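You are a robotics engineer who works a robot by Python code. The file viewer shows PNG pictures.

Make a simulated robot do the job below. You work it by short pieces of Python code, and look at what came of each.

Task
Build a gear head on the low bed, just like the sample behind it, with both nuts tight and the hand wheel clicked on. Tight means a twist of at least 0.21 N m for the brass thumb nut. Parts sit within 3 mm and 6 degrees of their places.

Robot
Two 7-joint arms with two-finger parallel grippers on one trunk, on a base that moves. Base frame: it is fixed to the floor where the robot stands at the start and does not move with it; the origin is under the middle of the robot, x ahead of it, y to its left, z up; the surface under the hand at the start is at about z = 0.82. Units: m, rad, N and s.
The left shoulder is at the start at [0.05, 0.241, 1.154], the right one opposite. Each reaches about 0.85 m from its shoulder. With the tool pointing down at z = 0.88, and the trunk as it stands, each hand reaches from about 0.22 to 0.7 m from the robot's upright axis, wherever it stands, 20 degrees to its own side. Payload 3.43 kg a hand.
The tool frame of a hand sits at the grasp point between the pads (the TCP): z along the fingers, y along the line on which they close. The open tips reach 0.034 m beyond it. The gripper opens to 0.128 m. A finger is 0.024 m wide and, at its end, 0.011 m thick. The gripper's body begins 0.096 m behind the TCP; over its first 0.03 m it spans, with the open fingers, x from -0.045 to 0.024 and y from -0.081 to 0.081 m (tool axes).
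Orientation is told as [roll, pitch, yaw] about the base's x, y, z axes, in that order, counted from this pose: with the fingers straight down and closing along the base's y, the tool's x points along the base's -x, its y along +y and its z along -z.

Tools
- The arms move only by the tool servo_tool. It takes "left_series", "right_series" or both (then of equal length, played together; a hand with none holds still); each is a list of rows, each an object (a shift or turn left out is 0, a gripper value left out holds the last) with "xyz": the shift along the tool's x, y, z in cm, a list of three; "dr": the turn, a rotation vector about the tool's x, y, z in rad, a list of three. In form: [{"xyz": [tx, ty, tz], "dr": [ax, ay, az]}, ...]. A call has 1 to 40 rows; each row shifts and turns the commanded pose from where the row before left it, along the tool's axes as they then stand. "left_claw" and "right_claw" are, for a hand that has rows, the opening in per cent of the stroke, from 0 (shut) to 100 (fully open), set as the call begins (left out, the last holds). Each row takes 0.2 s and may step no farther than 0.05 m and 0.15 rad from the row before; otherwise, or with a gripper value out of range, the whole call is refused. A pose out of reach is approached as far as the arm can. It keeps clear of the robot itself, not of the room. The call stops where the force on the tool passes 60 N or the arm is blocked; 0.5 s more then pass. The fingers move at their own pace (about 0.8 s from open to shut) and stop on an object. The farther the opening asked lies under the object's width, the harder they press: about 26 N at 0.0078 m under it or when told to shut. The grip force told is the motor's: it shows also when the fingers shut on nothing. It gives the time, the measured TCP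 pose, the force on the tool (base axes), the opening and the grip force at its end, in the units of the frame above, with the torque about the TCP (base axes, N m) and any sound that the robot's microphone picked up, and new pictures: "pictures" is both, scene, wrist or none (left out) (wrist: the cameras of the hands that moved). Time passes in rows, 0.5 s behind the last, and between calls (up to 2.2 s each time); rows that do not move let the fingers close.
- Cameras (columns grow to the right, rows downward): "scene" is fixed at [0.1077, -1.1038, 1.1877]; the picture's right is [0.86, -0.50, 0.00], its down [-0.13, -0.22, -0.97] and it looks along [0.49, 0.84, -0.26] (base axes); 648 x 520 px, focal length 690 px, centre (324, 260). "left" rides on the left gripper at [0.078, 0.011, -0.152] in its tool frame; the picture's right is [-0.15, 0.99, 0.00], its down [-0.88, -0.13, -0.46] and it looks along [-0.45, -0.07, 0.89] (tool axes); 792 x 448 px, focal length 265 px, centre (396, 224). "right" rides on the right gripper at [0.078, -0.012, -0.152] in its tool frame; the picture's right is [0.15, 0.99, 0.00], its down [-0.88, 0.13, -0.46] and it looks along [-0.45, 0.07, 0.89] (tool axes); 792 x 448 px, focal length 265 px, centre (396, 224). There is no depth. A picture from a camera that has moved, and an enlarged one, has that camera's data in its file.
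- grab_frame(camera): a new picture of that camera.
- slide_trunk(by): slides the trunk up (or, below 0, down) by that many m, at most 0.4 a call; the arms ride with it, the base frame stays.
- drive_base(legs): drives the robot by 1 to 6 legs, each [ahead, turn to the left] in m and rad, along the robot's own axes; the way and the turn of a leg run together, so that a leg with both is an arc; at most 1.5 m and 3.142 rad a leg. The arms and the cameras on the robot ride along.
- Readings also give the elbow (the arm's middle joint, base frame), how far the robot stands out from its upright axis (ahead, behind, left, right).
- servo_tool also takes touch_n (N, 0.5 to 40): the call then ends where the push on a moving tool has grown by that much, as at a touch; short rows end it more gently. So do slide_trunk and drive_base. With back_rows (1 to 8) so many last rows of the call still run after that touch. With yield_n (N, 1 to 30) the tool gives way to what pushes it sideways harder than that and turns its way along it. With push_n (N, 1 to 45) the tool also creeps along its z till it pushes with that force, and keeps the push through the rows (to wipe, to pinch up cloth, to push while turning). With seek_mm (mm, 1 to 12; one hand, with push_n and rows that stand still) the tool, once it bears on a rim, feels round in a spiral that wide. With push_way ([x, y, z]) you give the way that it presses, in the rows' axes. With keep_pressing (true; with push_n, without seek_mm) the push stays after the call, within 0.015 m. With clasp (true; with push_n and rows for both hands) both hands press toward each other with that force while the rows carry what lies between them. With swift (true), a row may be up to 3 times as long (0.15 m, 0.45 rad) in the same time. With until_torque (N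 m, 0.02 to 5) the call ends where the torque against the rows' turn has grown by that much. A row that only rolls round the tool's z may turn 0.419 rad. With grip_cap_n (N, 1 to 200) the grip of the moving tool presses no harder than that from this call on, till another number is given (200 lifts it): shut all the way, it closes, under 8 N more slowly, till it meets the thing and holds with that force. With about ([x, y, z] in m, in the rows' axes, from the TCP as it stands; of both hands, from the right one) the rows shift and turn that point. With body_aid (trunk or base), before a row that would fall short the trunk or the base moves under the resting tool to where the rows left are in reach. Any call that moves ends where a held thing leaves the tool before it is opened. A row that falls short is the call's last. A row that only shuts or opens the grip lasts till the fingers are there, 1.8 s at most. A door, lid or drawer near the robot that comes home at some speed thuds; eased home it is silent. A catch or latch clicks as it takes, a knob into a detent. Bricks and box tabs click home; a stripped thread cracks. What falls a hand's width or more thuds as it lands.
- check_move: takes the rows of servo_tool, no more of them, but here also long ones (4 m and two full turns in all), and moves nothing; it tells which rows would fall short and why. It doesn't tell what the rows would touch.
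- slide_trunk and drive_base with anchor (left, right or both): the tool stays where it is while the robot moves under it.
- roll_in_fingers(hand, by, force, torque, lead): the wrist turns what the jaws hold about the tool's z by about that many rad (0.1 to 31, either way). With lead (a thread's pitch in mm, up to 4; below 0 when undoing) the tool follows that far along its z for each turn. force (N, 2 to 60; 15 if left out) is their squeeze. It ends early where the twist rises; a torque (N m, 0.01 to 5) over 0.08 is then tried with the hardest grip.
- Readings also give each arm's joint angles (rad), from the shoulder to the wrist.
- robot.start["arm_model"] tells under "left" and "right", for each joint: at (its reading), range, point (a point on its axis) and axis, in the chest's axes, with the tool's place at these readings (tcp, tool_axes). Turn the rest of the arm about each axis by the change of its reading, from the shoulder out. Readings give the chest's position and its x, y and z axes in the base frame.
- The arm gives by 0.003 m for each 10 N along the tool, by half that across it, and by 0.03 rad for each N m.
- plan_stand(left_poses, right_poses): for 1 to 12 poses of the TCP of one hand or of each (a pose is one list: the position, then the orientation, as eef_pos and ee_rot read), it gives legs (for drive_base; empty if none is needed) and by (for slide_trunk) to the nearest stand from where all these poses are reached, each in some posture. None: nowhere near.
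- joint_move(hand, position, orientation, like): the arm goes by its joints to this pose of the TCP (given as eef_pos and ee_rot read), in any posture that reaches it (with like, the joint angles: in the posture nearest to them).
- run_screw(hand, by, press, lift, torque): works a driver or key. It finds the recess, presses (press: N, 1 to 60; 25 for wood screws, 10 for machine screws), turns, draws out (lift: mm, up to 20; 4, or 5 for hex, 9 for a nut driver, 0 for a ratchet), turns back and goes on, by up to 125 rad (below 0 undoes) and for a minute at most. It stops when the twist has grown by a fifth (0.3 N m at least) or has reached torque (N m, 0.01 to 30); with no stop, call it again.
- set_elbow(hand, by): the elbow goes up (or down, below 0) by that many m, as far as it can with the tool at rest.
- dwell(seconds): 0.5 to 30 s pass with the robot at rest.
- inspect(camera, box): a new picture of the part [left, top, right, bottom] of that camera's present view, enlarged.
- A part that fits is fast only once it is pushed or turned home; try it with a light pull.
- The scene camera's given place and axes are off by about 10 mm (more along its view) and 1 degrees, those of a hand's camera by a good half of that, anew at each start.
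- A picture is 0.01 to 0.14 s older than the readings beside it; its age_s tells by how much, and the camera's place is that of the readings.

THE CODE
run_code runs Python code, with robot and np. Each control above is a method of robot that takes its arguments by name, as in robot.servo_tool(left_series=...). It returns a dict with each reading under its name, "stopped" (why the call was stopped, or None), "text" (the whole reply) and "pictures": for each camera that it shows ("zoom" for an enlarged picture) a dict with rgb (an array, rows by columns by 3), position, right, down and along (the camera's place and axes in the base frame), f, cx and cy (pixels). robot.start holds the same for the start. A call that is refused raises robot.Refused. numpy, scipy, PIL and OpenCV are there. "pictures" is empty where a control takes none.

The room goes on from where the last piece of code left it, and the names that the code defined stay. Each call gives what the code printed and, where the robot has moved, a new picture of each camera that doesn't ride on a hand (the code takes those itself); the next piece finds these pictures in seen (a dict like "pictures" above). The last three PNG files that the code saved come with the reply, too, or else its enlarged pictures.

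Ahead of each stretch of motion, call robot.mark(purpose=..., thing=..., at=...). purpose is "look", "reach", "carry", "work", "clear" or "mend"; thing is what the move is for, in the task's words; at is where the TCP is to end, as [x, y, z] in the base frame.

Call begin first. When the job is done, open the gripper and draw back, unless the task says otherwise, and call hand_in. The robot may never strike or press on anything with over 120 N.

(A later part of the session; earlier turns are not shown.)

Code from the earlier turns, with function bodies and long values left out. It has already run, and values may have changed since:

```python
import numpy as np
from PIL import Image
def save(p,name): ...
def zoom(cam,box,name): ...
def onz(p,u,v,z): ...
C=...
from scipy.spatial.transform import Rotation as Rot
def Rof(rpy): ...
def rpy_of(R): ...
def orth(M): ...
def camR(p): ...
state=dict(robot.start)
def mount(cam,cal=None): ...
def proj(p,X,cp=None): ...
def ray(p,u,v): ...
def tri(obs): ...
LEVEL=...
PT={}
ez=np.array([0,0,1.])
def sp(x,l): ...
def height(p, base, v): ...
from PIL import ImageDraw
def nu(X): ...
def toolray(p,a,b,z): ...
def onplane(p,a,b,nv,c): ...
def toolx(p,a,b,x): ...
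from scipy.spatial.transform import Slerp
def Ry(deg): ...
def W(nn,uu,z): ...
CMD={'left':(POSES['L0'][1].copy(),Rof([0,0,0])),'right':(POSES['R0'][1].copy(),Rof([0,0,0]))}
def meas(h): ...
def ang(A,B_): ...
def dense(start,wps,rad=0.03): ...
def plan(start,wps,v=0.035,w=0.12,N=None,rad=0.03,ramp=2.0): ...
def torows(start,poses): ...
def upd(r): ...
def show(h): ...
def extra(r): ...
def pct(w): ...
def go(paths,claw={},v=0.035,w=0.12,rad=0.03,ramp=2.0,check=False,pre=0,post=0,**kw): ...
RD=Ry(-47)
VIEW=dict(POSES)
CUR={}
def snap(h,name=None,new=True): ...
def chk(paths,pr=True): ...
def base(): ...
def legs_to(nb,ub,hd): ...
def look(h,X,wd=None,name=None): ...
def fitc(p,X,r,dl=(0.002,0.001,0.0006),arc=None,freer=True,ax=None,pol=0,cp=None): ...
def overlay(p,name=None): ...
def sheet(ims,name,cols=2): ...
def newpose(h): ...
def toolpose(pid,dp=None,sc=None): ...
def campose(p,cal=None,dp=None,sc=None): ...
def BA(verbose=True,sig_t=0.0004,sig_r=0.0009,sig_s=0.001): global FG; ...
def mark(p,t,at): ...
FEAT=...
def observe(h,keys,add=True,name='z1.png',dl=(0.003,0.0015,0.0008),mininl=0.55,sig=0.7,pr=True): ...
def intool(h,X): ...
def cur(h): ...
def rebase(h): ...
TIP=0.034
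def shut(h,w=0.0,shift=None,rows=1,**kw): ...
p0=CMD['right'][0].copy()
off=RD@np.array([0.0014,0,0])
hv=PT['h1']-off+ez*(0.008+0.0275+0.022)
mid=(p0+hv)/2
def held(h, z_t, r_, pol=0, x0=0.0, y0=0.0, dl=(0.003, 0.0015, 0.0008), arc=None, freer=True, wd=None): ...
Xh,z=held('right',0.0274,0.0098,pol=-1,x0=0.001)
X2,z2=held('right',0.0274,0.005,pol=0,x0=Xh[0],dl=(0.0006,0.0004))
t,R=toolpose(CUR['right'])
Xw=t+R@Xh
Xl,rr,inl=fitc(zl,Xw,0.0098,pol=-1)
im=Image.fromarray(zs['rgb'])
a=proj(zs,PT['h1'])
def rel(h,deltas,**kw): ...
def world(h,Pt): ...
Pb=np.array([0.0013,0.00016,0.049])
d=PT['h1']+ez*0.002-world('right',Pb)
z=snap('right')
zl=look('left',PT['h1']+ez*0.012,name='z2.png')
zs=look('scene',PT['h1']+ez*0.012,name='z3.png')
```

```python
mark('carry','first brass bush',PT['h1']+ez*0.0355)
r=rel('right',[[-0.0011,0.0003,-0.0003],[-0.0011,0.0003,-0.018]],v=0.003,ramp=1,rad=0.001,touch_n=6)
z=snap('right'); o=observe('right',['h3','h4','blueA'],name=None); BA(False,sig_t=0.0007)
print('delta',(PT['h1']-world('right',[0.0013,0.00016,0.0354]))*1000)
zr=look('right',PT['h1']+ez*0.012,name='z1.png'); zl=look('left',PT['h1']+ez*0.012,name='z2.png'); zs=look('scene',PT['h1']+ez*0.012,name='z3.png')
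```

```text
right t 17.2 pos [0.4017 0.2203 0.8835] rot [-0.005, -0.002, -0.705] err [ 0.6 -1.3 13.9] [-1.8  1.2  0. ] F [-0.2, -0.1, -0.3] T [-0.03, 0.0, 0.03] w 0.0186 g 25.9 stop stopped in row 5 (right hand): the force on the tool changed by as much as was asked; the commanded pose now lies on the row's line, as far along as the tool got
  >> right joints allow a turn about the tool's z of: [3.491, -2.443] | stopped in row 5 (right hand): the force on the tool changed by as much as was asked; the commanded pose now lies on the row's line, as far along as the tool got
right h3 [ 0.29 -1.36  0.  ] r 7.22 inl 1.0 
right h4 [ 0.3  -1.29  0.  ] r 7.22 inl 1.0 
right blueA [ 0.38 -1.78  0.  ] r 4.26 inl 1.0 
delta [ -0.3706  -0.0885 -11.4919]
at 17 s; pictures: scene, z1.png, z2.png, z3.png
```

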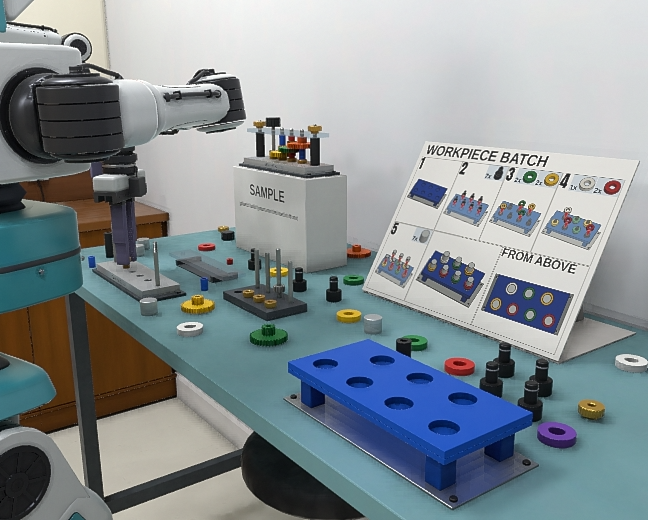

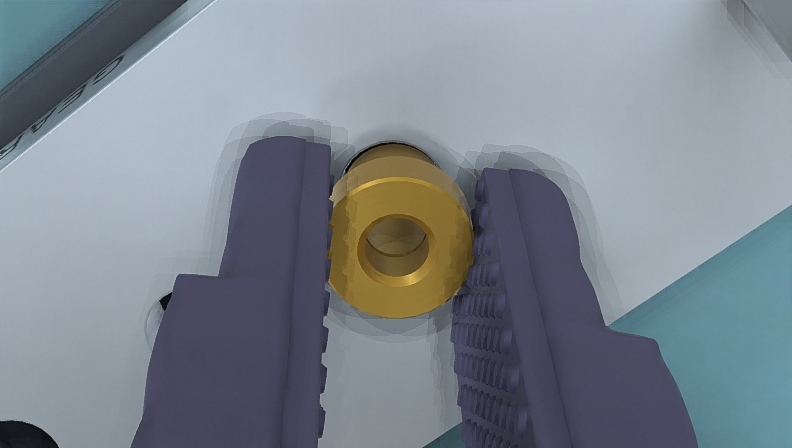

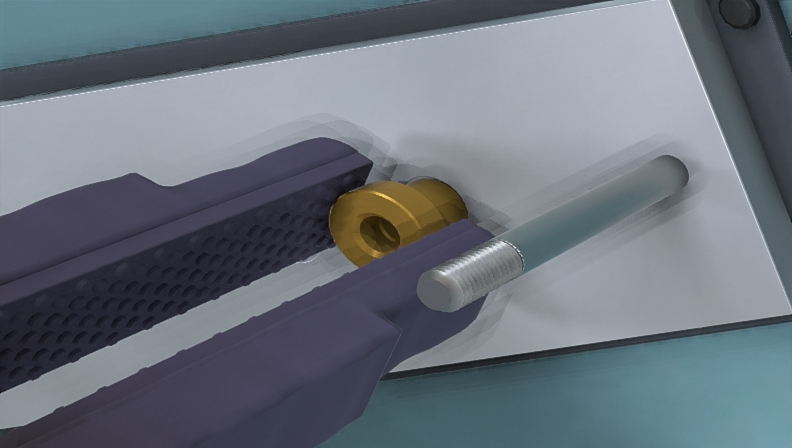

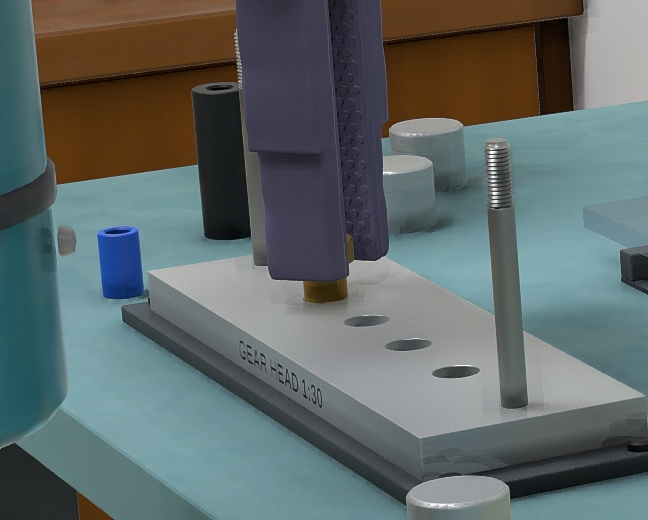

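```python
def push(h,f,rows=6,ser=None,**kw):
    ser=ser or [{'xyz':[0,0,0],'dr':[0,0,0]} for i in range(rows)]
    r=robot.servo_tool(**{h+'_series':ser},push_n=f,**kw); upd(r); show(h); extra(r); return r
mark('work','first brass bush',PT['h1']+ez*0.0355)
rebase('right')
r=push('right',12,rows=6)
z=snap('right'); o=observe('right',['h3','h4','blueA'],name=None); BA(False,sig_t=0.0007)
print('delta',(PT['h1']-world('right',[0.0013,0.00016,0.0354]))*1000)
zr=look('right',PT['h1']+ez*0.012,name='z1.png'); zl=look('left',PT['h1']+ez*0.012,name='z2.png'); zs=look('scene',PT['h1']+ez*0.012,name='z3.png')
```

```text
right t 18.7 pos [0.4018 0.2211 0.8737] rot [-0.001, 0.0, -0.705] err [  0.5  -0.6 -10.1] [ 4.2 -1.1  0. ] F [-1.4, -6.1, 11.6] T [0.0, -0.05, 0.01] w 0.0186 g 26.1 stop None
  >> right joints allow a turn about the tool's z of: [3.491, -2.443]
right h3 [ 0.48 -0.34  0.  ] r 7.22 inl 1.0 
right h4 [ 0.43 -0.29  0.  ] r 7.23 inl 1.0 
right blueA [ 0.56 -0.25  0.  ] r 4.27 inl 1.0 
delta [-0.4313  0.0571 -1.2222]
at 19 s; pictures: scene, z1.png, z2.png, z3.png
```

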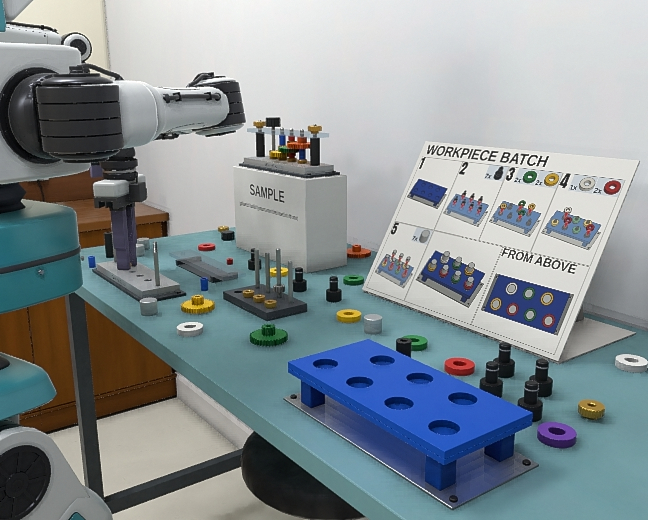

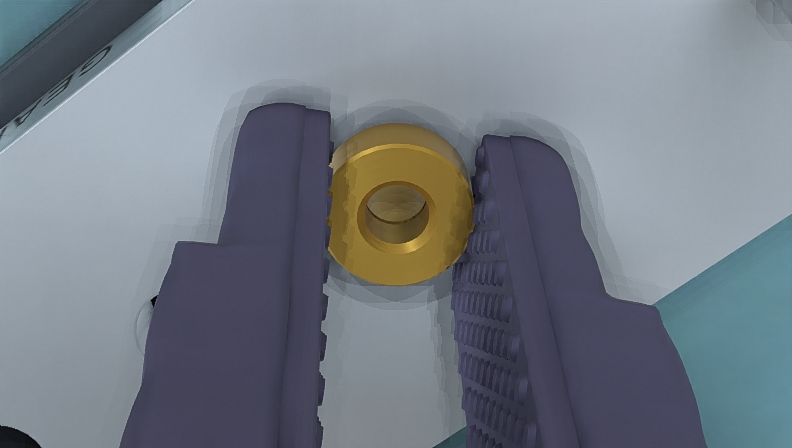

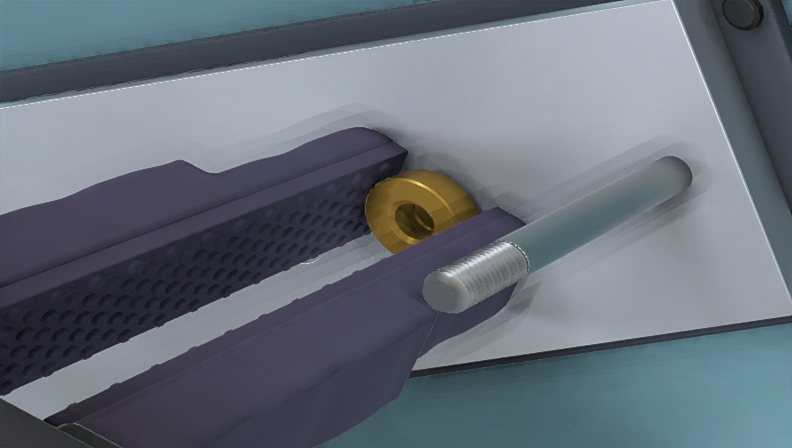

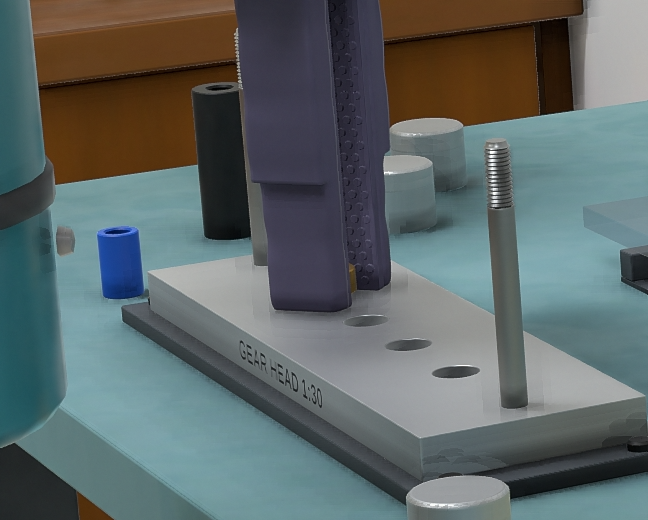

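```python
rebase('right')
r=push('right',22,rows=4)
z=snap('right'); o=observe('right',['h3','h4','blueA'],name=None); BA(False,sig_t=0.0007)
Xh,zz=held('right',0.0274,0.0051,x0=0.0013,dl=(0.001,0.0005))
print('delta',(PT['h1']-world('right',[0.0013,0.00016,0.0354]))*1000)
zr=look('right',PT['h1']+ez*0.012,name='z1.png'); zl=look('left',PT['h1']+ez*0.012,name='z2.png'); zs=look('scene',PT['h1']+ez*0.012,name='z3.png')
```

```text
right t 19.7 pos [0.4018 0.2211 0.8737] rot [-0.001, 0.001, -0.705] err [ 0.4 -0.2  0. ] [ 0.7  0.8 -0.3] F [-0.4, -7.6, 22.4] T [-0.05, -0.04, -0.01] w 0.0186 g 25.8 stop None
  >> right joints allow a turn about the tool's z of: [3.491, -2.443]
right h3 [ 0.39 -0.25  0.  ] r 7.22 inl 1.0 
right h4 [ 0.37 -0.23  0.  ] r 7.23 inl 1.0 
right blueA [ 0.43 -0.17  0.  ] r 4.27 inl 1.0 
held [ 1.34  0.17 27.4 ] r 5.13 inl 0.87
delta [-0.4637  0.0778 -1.1244]
at 20 s; pictures: scene, z1.png, z2.png, z3.png
```

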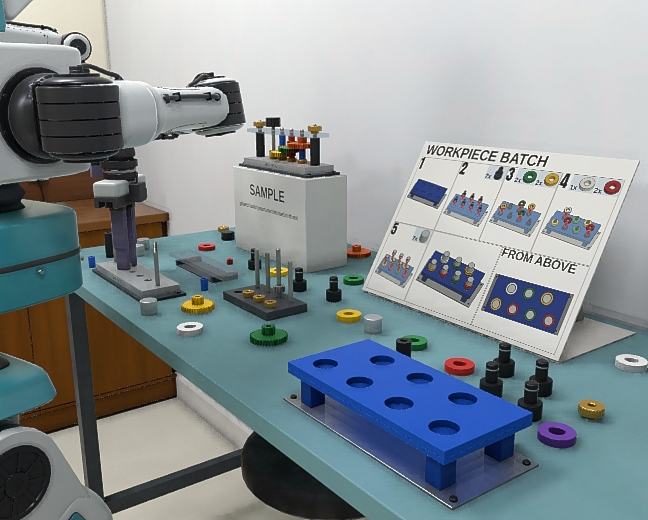

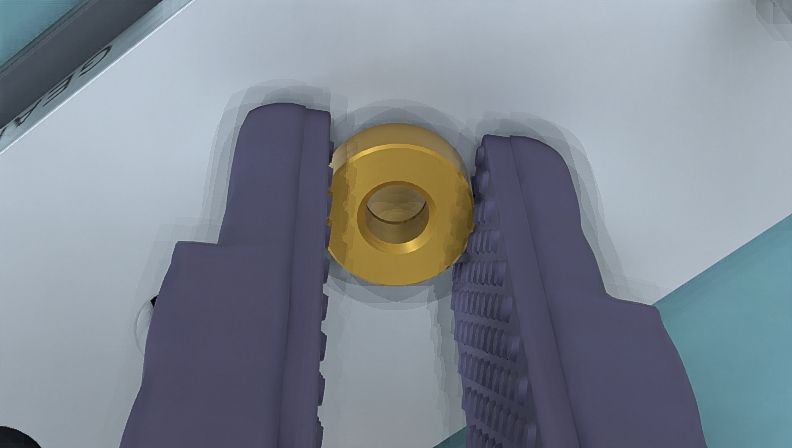

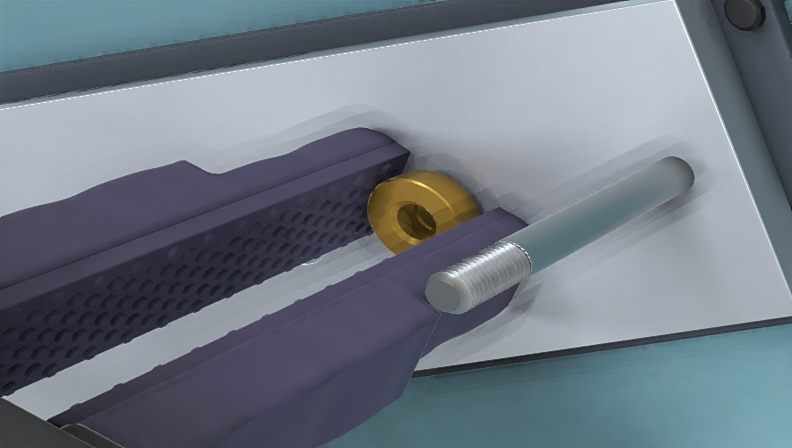

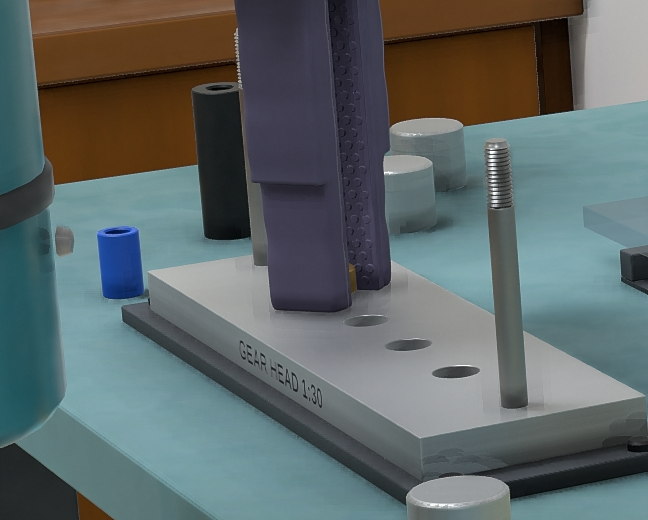

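```python
CMD['right']=(CMD['right'][0],Rot.from_rotvec([-0.002,0.001,0.004]).as_matrix()@RD)
def rebase(h): CMD[h]=(np.array(cur(h)[0]),CMD[h][1])
for k in ['b1','b2','b3','b4']: FEAT[k]=(0.0051,0)
def arc(p0,p1,R0_,R1_,apex,up=0.05,down=0.04):
    mid=(p0+p1)/2; mid[2]=apex
    Rm=Slerp([0,1],Rot.from_matrix([R0_,R1_]))(0.5).as_matrix()
    return [(p0+ez*up,R0_,0.03),(mid,Rm,0.08),(p1+ez*down,R1_,0.03),(p1,R1_)]
rebase('right'); p0=CMD['right'][0]
hv=PT['b2']+ez*(TIP+0.012)
mark('reach','second brass bush',PT['b2']+ez*0.028)
r=go({'right':arc(p0,hv,CMD['right'][1],RD,0.975,0.08,0.07)},claw={'right':0.027},v=0.03,ramp=2.5,pre=3)
z=snap('right'); o=observe('right',['Ytop','blueB','b4'],name=None); o=observe('right',['b2'],add=False,name=None)
print(intool('right',o['b2'])*1000)
zr=look('right',PT['b2'],name='z1.png'); zl=look('left',PT['h1']+ez*0.012,name='z2.png'); zs=look('scene',PT['h1']+ez*0.012,name='z3.png')
```

```text
right t 25.6 pos [ 0.5368 -0.0632  0.8795] rot [-0.001, 0.0, -0.712] err [-0.8  0.  -8.7] [-0.8  0.7 -1.2] F [0.2, 0.5, 0.1] T [-0.01, 0.03, -0.03] w 0.0264 g 0.1 stop None
  >> right joints allow a turn about the tool's z of: [3.665, -2.094]
right Ytop [-0.25 -0.43  0.  ] r 4.15 inl 0.99 
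right blueB [-0.32 -0.58  0.  ] r 4.26 inl 1.0 
right b4 [ 0.2  -1.23  0.  ] r 5.12 inl 0.9 
right b2 [-0.   -0.89  0.  ] r 5.13 inl 0.92 
[-1.2441 -0.1166 37.269 ]
at 26 s; pictures: scene, z1.png, z2.png, z3.png
```

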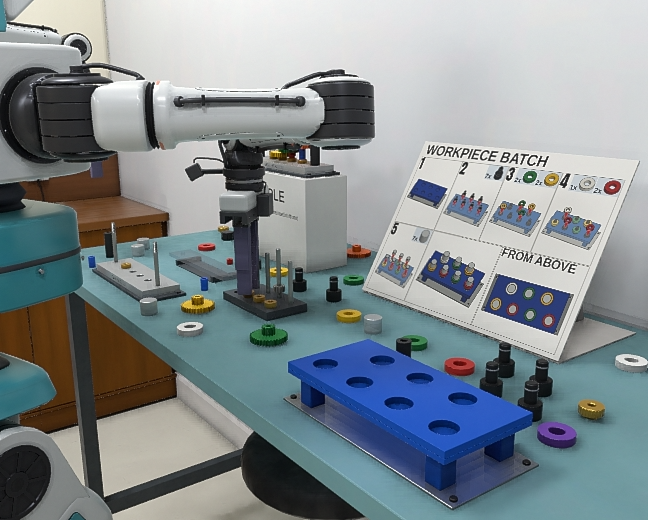

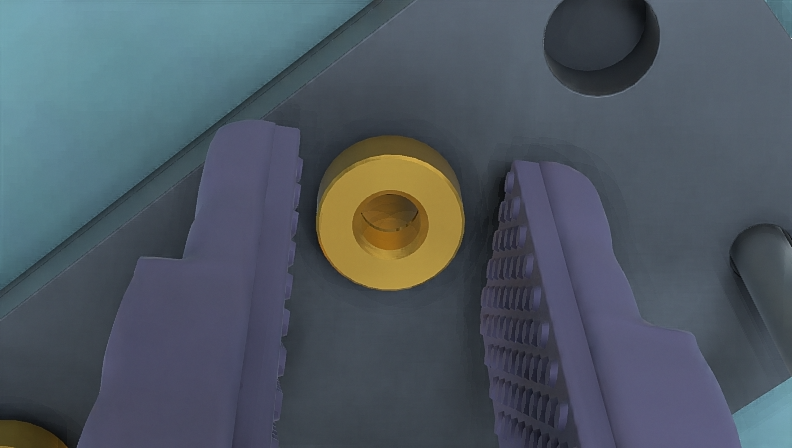

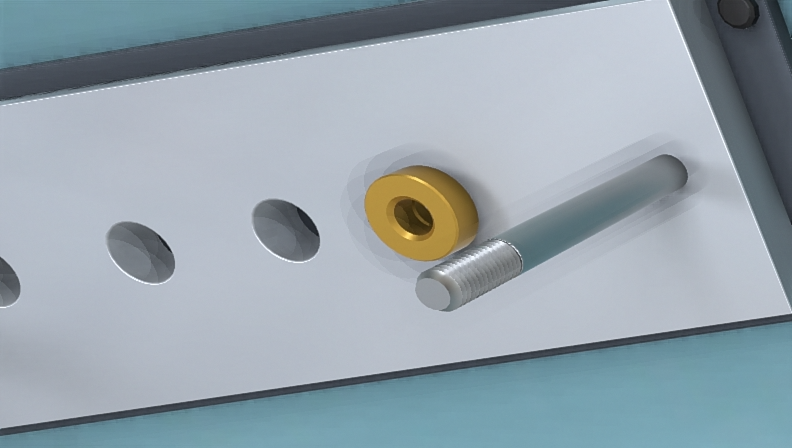

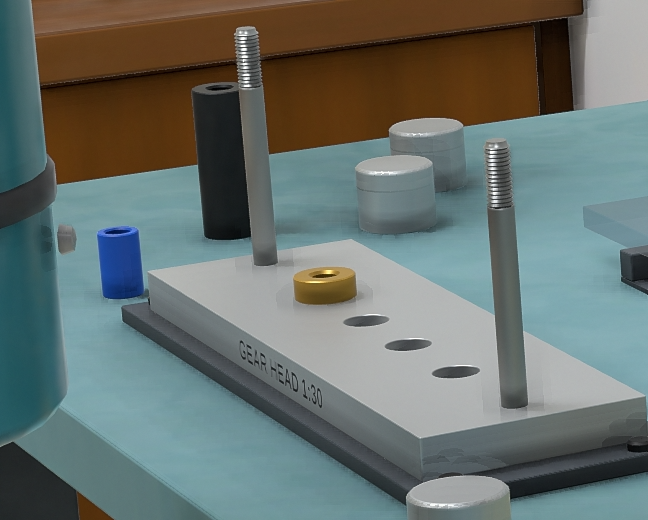

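```python
def seat_height(k,r_=0.0051,h0=0.008,cam='left',ref=None):
    z=look(cam,PT[k]+ez*h0); X,rr,inl=fitc(z,PT[k]+ez*h0,r_,dl=(0.0015,0.0008,0.0005))
    o_,d_=ray(z,*proj(z,X)); a=PT[k][:2]-o_[:2]; s=(a@d_[:2])/(d_[:2]@d_[:2]); P=o_+d_*s
    print(k,'height',round((P[2]-PT[k][2])*1000,2),'side',round(np.linalg.norm(P[:2]-PT[k][:2])*1000,2),'r',round(rr*1000,2),inl); return z
seat_height('h1')
BA(False,sig_t=0.0007)
o=observe('right',['b2'],add=False,name=None); Pt=intool('right',o['b2']); print(Pt*1000)
t,R=cur('right'); d=R@np.array([Pt[0]*0.7,Pt[1]*0.7,Pt[2]-0.0275])
r=rel('right',[d],v=0.005,ramp=1)
r=shut('right',0.0)
z=snap('right'); o=observe('right',['Ytop','blueB','b4'],name=None,pr=False); BA(False,sig_t=0.0007)
zt=intool('right',PT['b2'])[2]; Xh,zz=held('right',zt,0.0051,dl=(0.002,0.001,0.0005)); overlay(zz,'z1.png')
```

```text
h1 height 7.98 side 0.03 r 5.07 0.9
right b2 [ 0.04 -0.14  0.  ] r 5.11 inl 0.81 
[-0.9746 -0.1802 36.652 ]
right t 26.5 pos [ 0.5378 -0.0633  0.8693] rot [-0.001, 0.002, -0.712] err [ 0.4 -0.  -0.5] [ 0.5  2.2 -1.2] F [0.3, -0.3, 0.4] T [0.02, -0.02, 0.0] w 0.0264 g 0.1 stop None
  >> right joints allow a turn about the tool's z of: [3.665, -2.094]
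right t 27.3 pos [ 0.5378 -0.0633  0.8692] rot [-0.001, 0.002, -0.712] err [ 0.4 -0.  -0.6] [ 0.5  2.2 -1.2] F [0.2, 0.7, -0.1] T [0.0, -0.01, 0.02] w 0.0187 g 25.9 stop None
  >> right joints allow a turn about the tool's z of: [3.665, -2.094]
held [ 0.31 -0.02 27.05] r 4.09 inl 1.0
at 27 s; pictures: scene, z1.png
```

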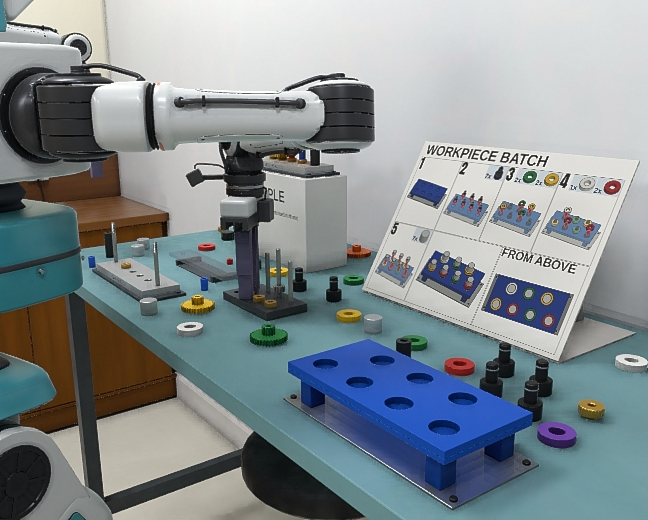

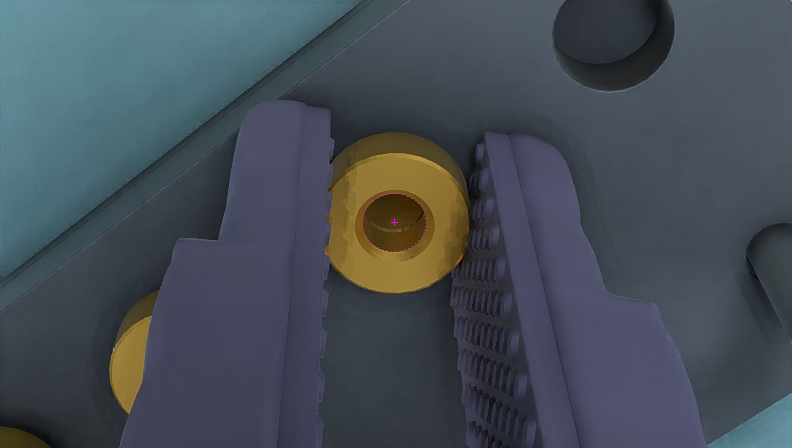

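```python
t,R=toolpose('R8') if 'R8' in VIEW else None
print('b1 at grasp',R.T@(PT['b1']-t)*1000,PT['b1'],PT['b2'],PT['h1'])
def heldc(h,z_t,r_,x0=0.0,y0=0.0,pol=0,pr=True,dl=(0.0007,0.0004),arc=None):
    t,R=toolpose(CUR[h]); z=look(h,t+R@np.array([x0,y0,z_t])); best=None
    for dx in (0,1,-1,2,-2,3,-3):
        z['ov']=[]
        try: X,rr,inl=fitc(z,[x0+dx/1000,y0,z_t],r_,dl=dl,pol=pol,cp=mount(h),arc=arc)
        except Exception: continue
        sc=inl-abs(rr-r_)*1000
        if best is None or sc>best[0]: best=(sc,X,rr,inl,z['ov'])
    sc,X,rr,inl,z['ov']=best
    if pr: print('held',(X*1000).round(2),'r',round(rr*1000,2),'inl',round(inl,2))
    return X,z
def carry(h,dest,R1_,apex,up=0.06,down=0.05,**kw):
    rebase(h); p0,R0_=CMD[h]
    return go({h:arc(p0,dest,R0_,R1_,apex,up,down)},**{'v':0.03,'ramp':2.5,**kw})
Xh,zz=heldc('right',zt+0.001,0.0051)
Pb=Xh+[0,0,0.0205]
mark('carry','second brass bush',PT['h2']+ez*0.036)
r=carry('right',PT['h2']+ez*0.005-RD@Pb,RD,0.985,0.08,0.06)
z=snap('right'); o=observe('right',['h4','blueA','pilL'],name=None); BA(False,sig_t=0.0007)
Xh,zz=heldc('right',Xh[2],0.0051,x0=Xh[0]); overlay(zz,'z1.png')
Xw=world('right',Xh); zl=look('left',Xw); Xl,rr,inl=fitc(zl,Xw,0.0051,dl=(0.0012,0.0006)); overlay(zl,'z2.png')
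P3=tri([(zz,*proj(zz,Xw)),(zl,*proj(zl,Xl))]); print('tri',P3,Xw,rr,inl)
print('delta',(PT['h2']-Xw)*1000,(PT['h2']-P3[0])*1000)
```

```text
b1 at grasp [ 1.8324  0.7654 26.6641] [ 0.5335 -0.0277  0.8422] [ 0.5376 -0.0634  0.8423] [0.4    0.2223 0.8372]
held [-0.59  0.17 28.05] r 5.14 inl 0.92
right t 31.1 pos [0.4038 0.1867 0.8914] rot [-0.001, 0.002, -0.712] err [ 0.4 -0.1  0.7] [ 0.5  2.2 -1.2] F [0.1, 0.3, -0.5] T [-0.02, 0.0, 0.01] w 0.0187 g 25.8 stop None
  >> right joints allow a turn about the tool's z of: [3.491, -2.443]
right h4 [ 0.36 -0.59  0.  ] r 7.22 inl 1.0 
right blueA [-0.01 -0.73  0.  ] r 4.26 inl 0.96 
right pilL [-0.28 -0.91  0.  ] r 4.34 inl 1.0 
held [-0.6   0.17 28.05] r 5.13 inl 0.91
tri (array([0.4041, 0.187 , 0.8634]), [0.0, 0.0]) [0.4041 0.1869 0.8634] 0.0050969355331854085 0.4666666666666667
delta [ -0.1406  -0.455  -26.1933] [ -0.1048  -0.4627 -26.1956]
at 31 s; pictures: scene, z1.png, z2.png
```

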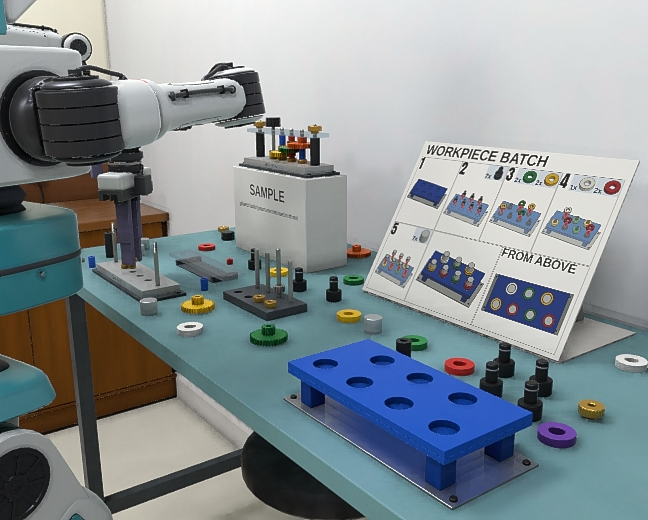

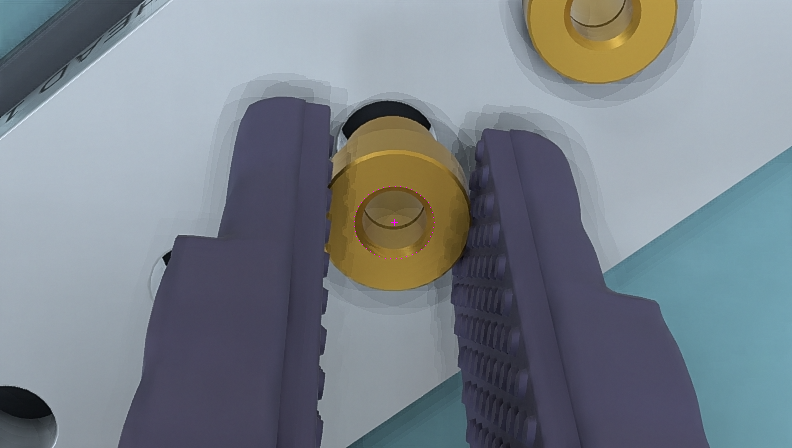

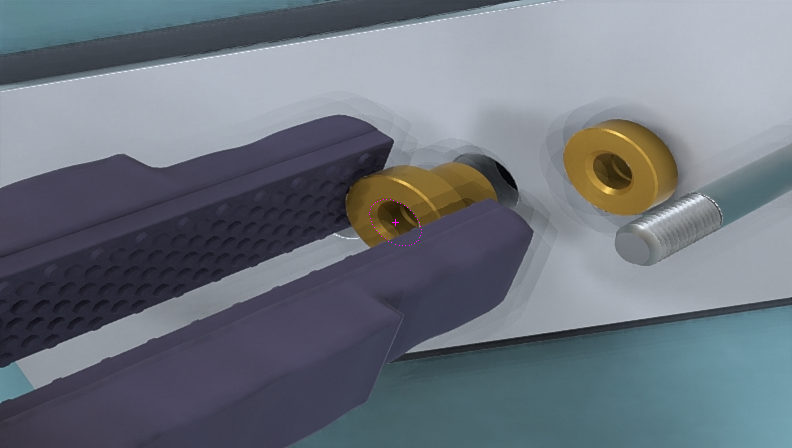

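```python
def press(h,d,f,rows,**kw):
    rebase(h); R=CMD[h][1]
    ser=[{'xyz':[float(x) for x in R.T@np.array(d)*100] if i==0 else [0,0,0],'dr':[0,0,0]} for i in range(rows)]
    return push(h,f,ser=ser,**kw)
mark('work','second brass bush',PT['h2']+ez*0.036)
r=press('right',[-0.0001,-0.0004,0],13,9)
z=snap('right'); o=observe('right',['h4','blueA','pilL'],name=None,pr=False); BA(False,sig_t=0.0007)
Xh,zz=heldc('right',Xh[2],0.0051,x0=Xh[0]); overlay(zz,'z1.png')
print('delta',(PT['h2']+ez*0.008-world('right',Xh))*1000)
```

```text
right t 33.1 pos [0.4026 0.1857 0.8744] rot [-0.001, -0.001, -0.712] err [ -1.   -1.5 -17.1] [-1.4 -0.1 -1.2] F [1.1, -0.8, 11.1] T [-0.14, -0.01, 0.0] w 0.0187 g 25.5 stop None
  >> right joints allow a turn about the tool's z of: [3.316, -2.443]
held [-0.61  0.18 28.05] r 5.14 inl 0.91
delta [-0.3139  0.4236 -0.3279]
at 33 s; pictures: scene, z1.png
```

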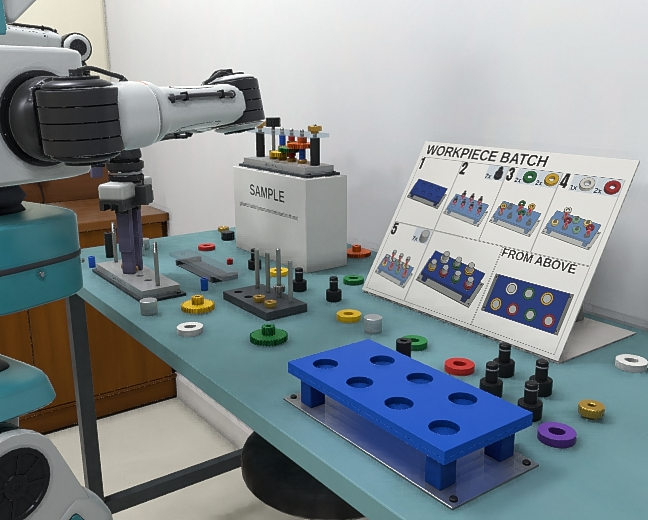

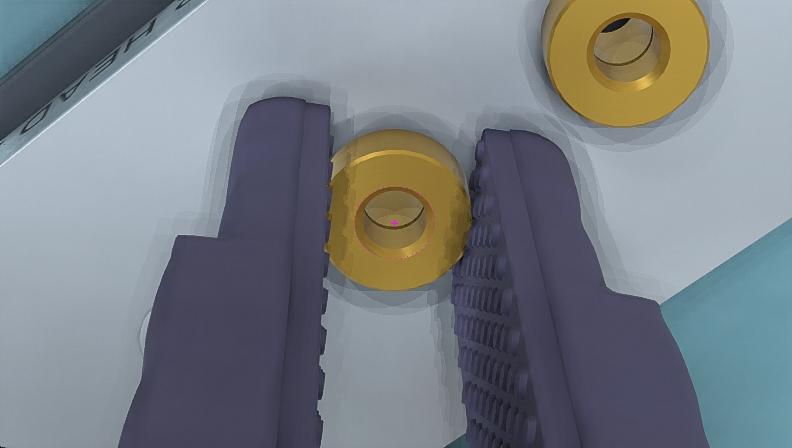

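```python
def run(paths,claw={},**kw):
    # paths: hand -> list of poses, one for each row
    N=max(len(x) for x in paths.values()); paths={h:list(x)+[x[-1]]*(N-len(x)) for h,x in paths.items()}
    args={h+'_series':torows(CMD[h],x) for h,x in paths.items()}
    for h,c in claw.items(): args[h+'_claw']=pct(c)
    r=robot.servo_tool(**args,**kw); upd(r)
    for h in paths: CMD[h]=paths[h][-1]; show(h)
    extra(r); return r
def release_to(h,wpf,claw,pushed=True,wait=2,v=0.03,w=0.12,other=None,**kw):
    p,R=np.array(cur(h)[0]),CMD[h][1]; F=max(0,state[h+'_ft_force'][2]) if pushed else 0
    CMD[h]=(p-ez*F*0.00039,R)
    rows=[(p,R)]*(1+wait)+plan((p,R),wpf(p,R),v,w,None,0.03,2.5)
    paths={h:rows}; cl={h:claw}
    if other: paths[other[0]]=plan(CMD[other[0]],other[1],v,w,len(rows),0.03,2.5); cl[other[0]]=other[2]
    return run(paths,cl,**kw)
def stick(h,keys,sig_t=0.0007):
    z=snap(h); o=observe(h,keys,name=None,pr=False); BA(False,sig_t=sig_t); return list(o)
hv=PT['b3']+ez*(TIP+0.007)
mark('reach','third brass bush',PT['b3']+ez*0.028)
r=release_to('right',lambda p,R:arc(p,hv,R,RD,0.975,0.08,0.07),0.026)
print(stick('right',['Ytop','blueB','b4','Gtop'])); o=observe('right',['b3'],add=False,name=None)
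Pt=intool('right',o['b3']); print(Pt*1000)
zr=look('right',PT['b3'],name='z1.png'); seat_height('h2');
```

```text
right t 37.7 pos [ 0.5394 -0.1     0.882 ] rot [-0.001, -0.001, -0.712] err [-2.  -0.9 -1.5] [-1.4 -0.1 -1.2] F [0.2, -0.6, 0.1] T [0.02, 0.01, 0.0] w 0.0258 g 0.0 stop None
  >> right joints allow a turn about the tool's z of: [3.84, -2.094]
['Ytop', 'blueB', 'Gtop']
right b3 [ 0.17 -0.26  0.  ] r 5.12 inl 0.91 
[-1.8271  1.1602 39.0414]
h2 height 7.95 side 0.42 r 5.07 0.9
at 38 s; pictures: scene, z1.png
```

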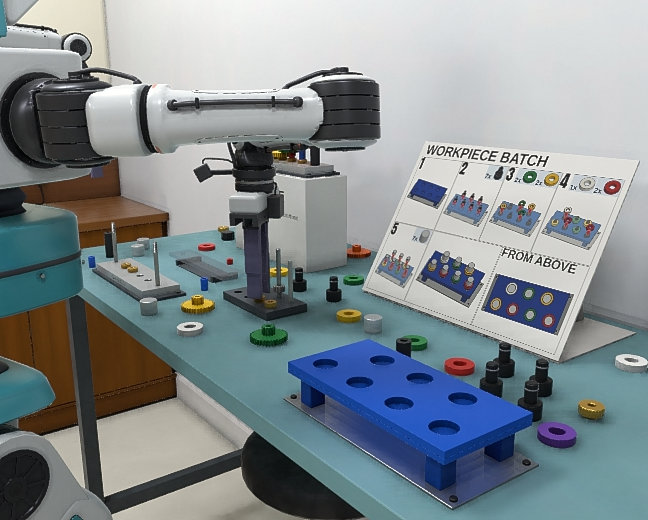

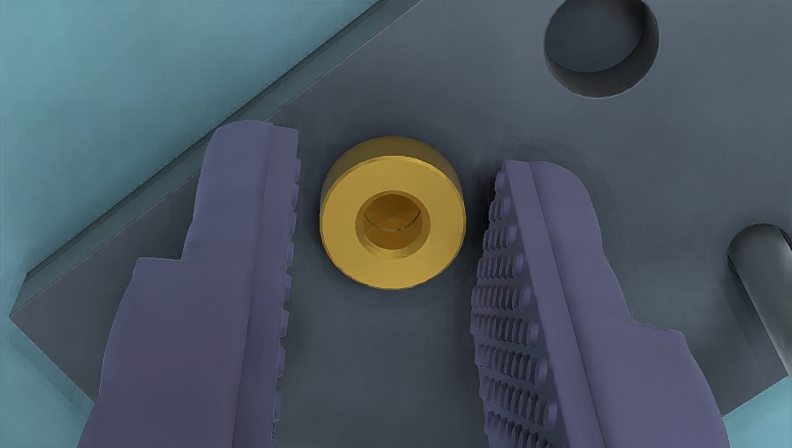

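```python
def descend_grip(h,Pt,z_t,gain=0.8,w=0.0,**kw):
    t,R=cur(h); d=R@np.array([Pt[0]*gain,Pt[1]*gain,0]); dz=R@np.array([0,0,Pt[2]-z_t])
    rel(h,[d+dz*0.3,d+dz],v=0.006,ramp=1,rad=0.003,**kw)
    if state['stopped']: return False
    shut(h,w); return True
descend_grip('right',Pt,0.0272)
stick('right',['Ytop','blueB','Gtop'])
zt=intool('right',PT['b3'])[2]; Xh,zz=heldc('right',zt+0.001,0.0051)
if abs(state['right_gripper_width']-0.0187)<0.001:
    Pb=Xh+[0,0,0.0205]
    mark('carry','third brass bush',PT['h3']+ez*0.036)
    r=carry('right',PT['h3']+ez*0.005-RD@Pb,RD,0.99,0.08,0.08)
    PT['c1']=PT['h1']+ez*0.008; PT['c2']=PT['h2']+ez*0.008
    for k in ['c1','c2','c3','c4']: FEAT[k]=(0.0051,0); C[k]=[]
    LEVEL.append(['c1','c2','c3','c4'])
    observe('left',['c1','c2'],name=None)
    print(stick('right',['c1','c2','blueA','pilL']))
    Xh,zz=heldc('right',Xh[2],0.0051,x0=Xh[0]); overlay(zz,'z1.png')
    Xw=world('right',Xh); zl=look('left',Xw); Xl,rr,inl=fitc(zl,Xw,0.0051,dl=(0.0012,0.0006)); overlay(zl,'z2.png')
    P3=tri([(zz,*proj(zz,Xw)),(zl,*proj(zl,Xl))]); print('tri',P3,Xw,rr,inl)
    print('delta',(PT['h3']-Xw)*1000,(PT['h3']-P3[0])*1000)
```

```text
right t 38.8 pos [ 0.5418 -0.0998  0.8692] rot [-0.001, -0.001, -0.712] err [ 0.7 -0.4 -0.6] [-1.4 -0.1 -1.2] F [-0.1, 1.3, -0.3] T [0.0, 0.03, 0.05] w 0.0258 g 0.1 stop None
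  >> right joints allow a turn about the tool's z of: [3.84, -2.094]
right t 39.6 pos [ 0.5418 -0.0998  0.8691] rot [-0.001, -0.001, -0.712] err [ 0.7 -0.4 -0.7] [-1.4 -0.1 -1.2] F [-0.3, -0.1, -0.2] T [-0.01, 0.0, 0.06] w 0.0187 g 26.0 stop None
  >> right joints allow a turn about the tool's z of: [3.84, -2.094]
held [-0.58  0.16 28.29] r 5.14 inl 0.93
right t 43.4 pos [0.4084 0.1514 0.8919] rot [-0.001, -0.001, -0.712] err [1.1 0.6 0.7] [-1.4 -0.1 -1.2] F [-0.6, -0.5, -0.2] T [0.0, 0.0, 0.03] w 0.0187 g 25.6 stop None
  >> right joints allow a turn about the tool's z of: [3.316, -2.618]
left c1 [-0.   -0.01  0.  ] r 5.05 inl 0.77 
left c2 [-0.08 -0.23  0.  ] r 5.05 inl 0.74 
['c1']
held [-0.59  0.15 28.29] r 5.14 inl 0.89
tri (array([0.4086, 0.1512, 0.8639]), [0.1, 0.1]) [0.4086 0.1511 0.8635] 0.005178442142911288 0.4888888888888889
delta [ -0.7316  -0.5702 -26.0793] [ -0.7374  -0.6233 -26.4296]
at 43 s; pictures: scene, z1.png, z2.png
```

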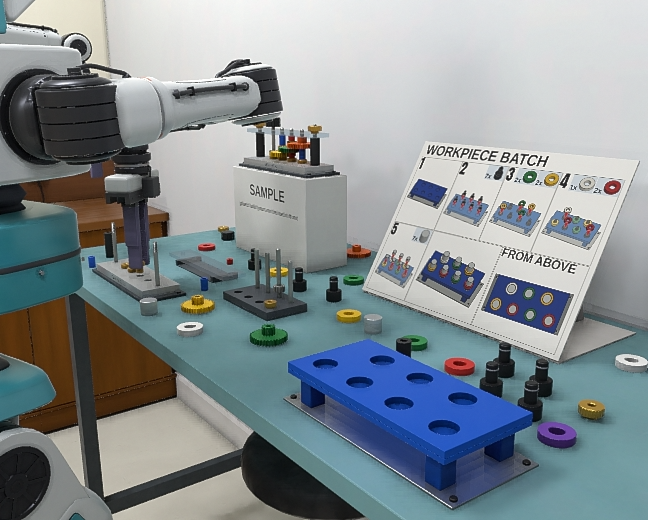

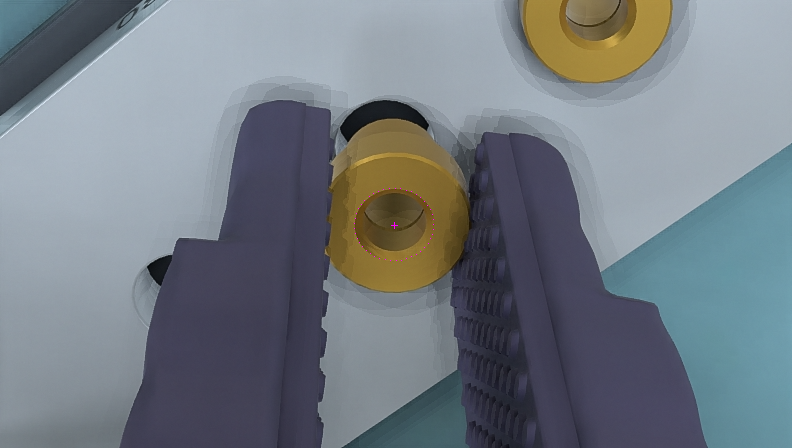

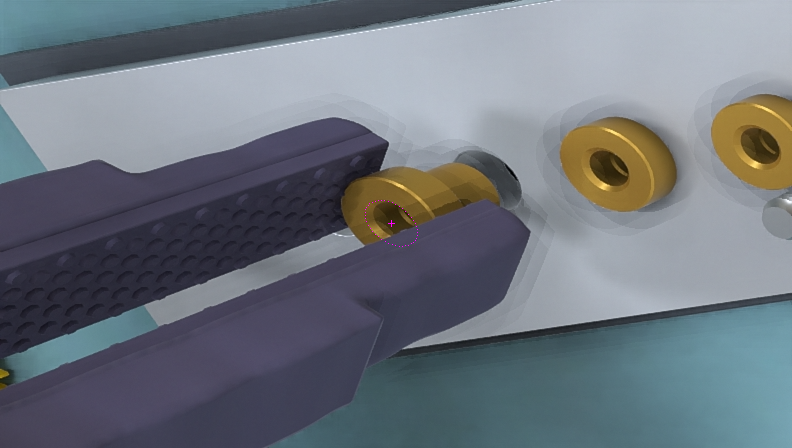

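```python
def bestc(z,X0,r_,pol=0,cp=None,span=3,arc=None,dl=(0.0008,0.0004)):
    best=None; st=sorted([(a,b) for a in range(-span,span+1) for b in range(-span,span+1) if a*a+b*b<=span*span],key=lambda s:s[0]**2+s[1]**2)
    for dx,dy in st:
        z['ov']=[]
        try: X,rr,inl=fitc(z,np.array(X0)+[dx*0.0009,dy*0.0009,0],r_,dl=dl,pol=pol,cp=cp,arc=arc)
        except Exception: continue
        sc=inl-abs(rr-r_)*1000
        if best is None or sc>best[0]: best=(sc,X,rr,inl,z['ov'])
        if sc>0.8: break
    if best is not None: z['ov']=best[4]
    return best
def observe(h,keys,add=True,name=None,mininl=0.55,sig=0.7,pr=True,span=3):
    ims=[]; out={}
    for k in keys:
        z=look(h,PT[k])
        if z is None: continue
        r_,pol=FEAT[k][:2]; dz=ez*(FEAT[k][2] if len(FEAT[k])>2 else 0)
        b=bestc(z,PT[k]-dz,r_,pol,span=span)
        if b is None: continue
        sc,X,rr,inl,_=b; X=X+dz
        if pr: print(h,k,((X-PT[k])*1000).round(2),'r',round(rr*1000,2),'inl',round(inl,2),'' if sc>mininl else 'REJ')
        c=proj(z,X)
        if sc>mininl:
            out[k]=X
            if add: C.setdefault(k,[]).append(({a:z[a] for a in('f','cx','cy','pose')},c[0],c[1],sig))
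        ims.append(overlay(z).crop((int(c[0])-130,int(c[1])-130,int(c[0])+130,int(c[1])+130)))
    if ims and name: sheet(ims,name,cols=5)
    return out
mark('work','third brass bush',PT['h3']+ez*0.036)
r=press('right',[-0.0006,-0.0005,0],13,9)
print(stick('right',['c1','c2','blueA']))
Xh,zz=heldc('right',Xh[2],0.0051,x0=Xh[0]); dd=(PT['h3']+ez*0.008-world('right',Xh))*1000
print('delta',dd)
if abs(dd[2])<1.0:
    hv=PT['b4']+ez*(TIP+0.007)
    mark('reach','fourth brass bush',PT['b4']+ez*0.028)
    r=release_to('right',lambda p,R:arc(p,hv,R,RD,0.98,0.09,0.08),0.027)
    print(stick('right',['Ytop','blueB','Gtop'])); o=observe('right',['b4'],add=False)
    Pt=intool('right',o['b4']); print(Pt*1000)
    zr=look('right',PT['b4'],name='z1.png'); seat_height('h3');
```

```text
right t 45.4 pos [0.4068 0.1512 0.8741] rot [-0.001, -0.001, -0.712] err [ -1.2  -0.2 -17.7] [-1.4 -0.1 -1.2] F [0.2, -2.6, 11.6] T [-0.12, 0.05, -0.02] w 0.0187 g 25.7 stop None
  >> right joints allow a turn about the tool's z of: [3.316, -2.618]
['c1', 'c2']
held [-0.6   0.16 28.29] r 5.14 inl 0.93
delta [-0.1426  0.0311 -0.5805]
right t 50.2 pos [ 0.5427 -0.1356  0.8824] rot [-0.001, -0.001, -0.712] err [-2.8 -0.6 -1.2] [-1.4 -0.1 -1.2] F [-0.1, -0.1, 0.5] T [0.0, 0.01, 0.01] w 0.0267 g 0.2 stop None
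  >> right joints allow a turn about the tool's z of: [3.84, -2.094]
['Ytop', 'Gtop']
right b4 [ 0.13 -0.07  0.  ] r 5.13 inl 0.96 
[-1.5854  1.3521 41.0968]
h3 height 7.91 side 0.26 r 5.08 0.8888888888888888
at 50 s; pictures: scene, z1.png
```

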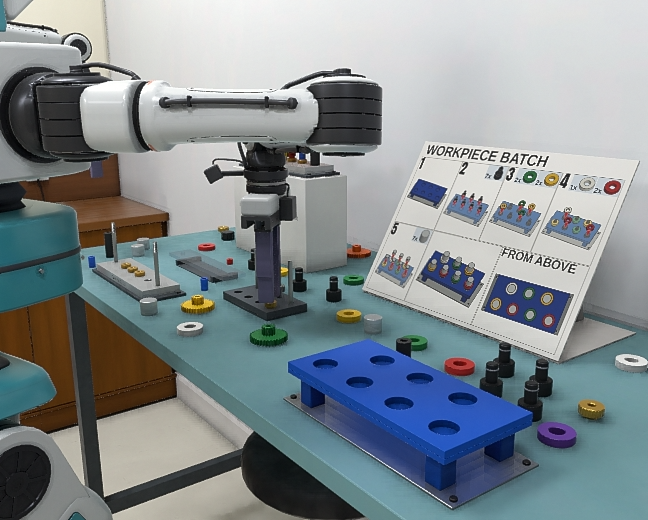

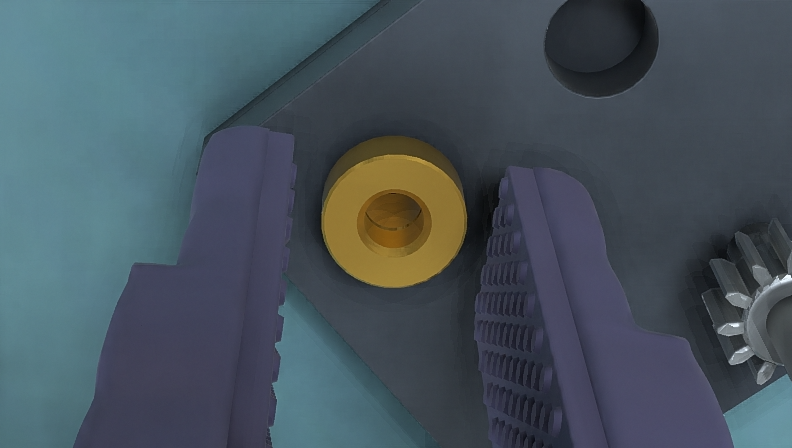

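```python
descend_grip('right',Pt,0.0274)
stick('right',['Ytop','Gtop'])
zt=intool('right',PT['b4'])[2]; Xh,zz=heldc('right',zt+0.001,0.0051)
if abs(state['right_gripper_width']-0.0187)<0.001:
    Pb=Xh+[0,0,0.0205]
    mark('carry','fourth brass bush',PT['h4']+ez*0.036)
    r=carry('right',PT['h4']+ez*0.005-RD@Pb,RD,1.0,0.09,0.10)
    PT['c3']=PT['h3']+ez*0.008
    observe('left',['c3'])
    print(stick('right',['c1','c2','c3','blueA']))
    Xh,zz=heldc('right',Xh[2],0.0051,x0=Xh[0]); overlay(zz,'z1.png')
    Xw=world('right',Xh); zl=look('left',Xw); Xl,rr,inl=fitc(zl,Xw,0.0051,dl=(0.0012,0.0006)); overlay(zl,'z2.png')
    P3=tri([(zz,*proj(zz,Xw)),(zl,*proj(zl,Xl))]); print('tri',P3,Xw,rr,inl)
    print('delta',(PT['h4']-Xw)*1000,(PT['h4']-P3[0])*1000)
```

```text
right t 51.3 pos [ 0.546  -0.1353  0.8696] rot [-0.003, -0.001, -0.712] err [ 0.9 -0.2 -0.3] [-2.9  1.2 -1.2] F [-0.5, 0.6, -0.7] T [0.02, 0.04, -0.04] w 0.0267 g 0.1 stop None
  >> right joints allow a turn about the tool's z of: [3.84, -2.094]
right t 52.1 pos [ 0.546  -0.1353  0.8695] rot [-0.001, -0.001, -0.712] err [ 0.9 -0.2 -0.4] [-1.4 -0.1 -1.2] F [0.5, 0.3, 0.7] T [0.0, -0.01, -0.01] w 0.0186 g 26.1 stop None
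  >> right joints allow a turn about the tool's z of: [3.84, -2.094]
held [ 0.45  0.19 28.43] r 5.15 inl 0.93
right t 56.1 pos [0.4127 0.1122 0.8911] rot [-0.003, -0.001, -0.712] err [ 0.4  0.8 -0. ] [-2.9  1.2 -1.2] F [0.2, 0.5, -0.7] T [0.03, -0.02, 0.02] w 0.0186 g 26.0 stop None
  >> right joints allow a turn about the tool's z of: [3.316, -2.618]
left c3 [-0.24 -0.16  0.  ] r 5.09 inl 0.88 
['c1', 'c2', 'c3']
held [ 0.44  0.18 28.43] r 5.15 inl 0.94
tri (array([0.4119, 0.1134, 0.8628]), [0.1, 0.1]) [0.4119 0.1134 0.8626] 0.00517465524909323 0.4777777777777778
delta [  0.272   -1.5538 -25.3989] [  0.264   -1.5761 -25.542 ]
at 56 s; pictures: scene, z1.png, z2.png
```

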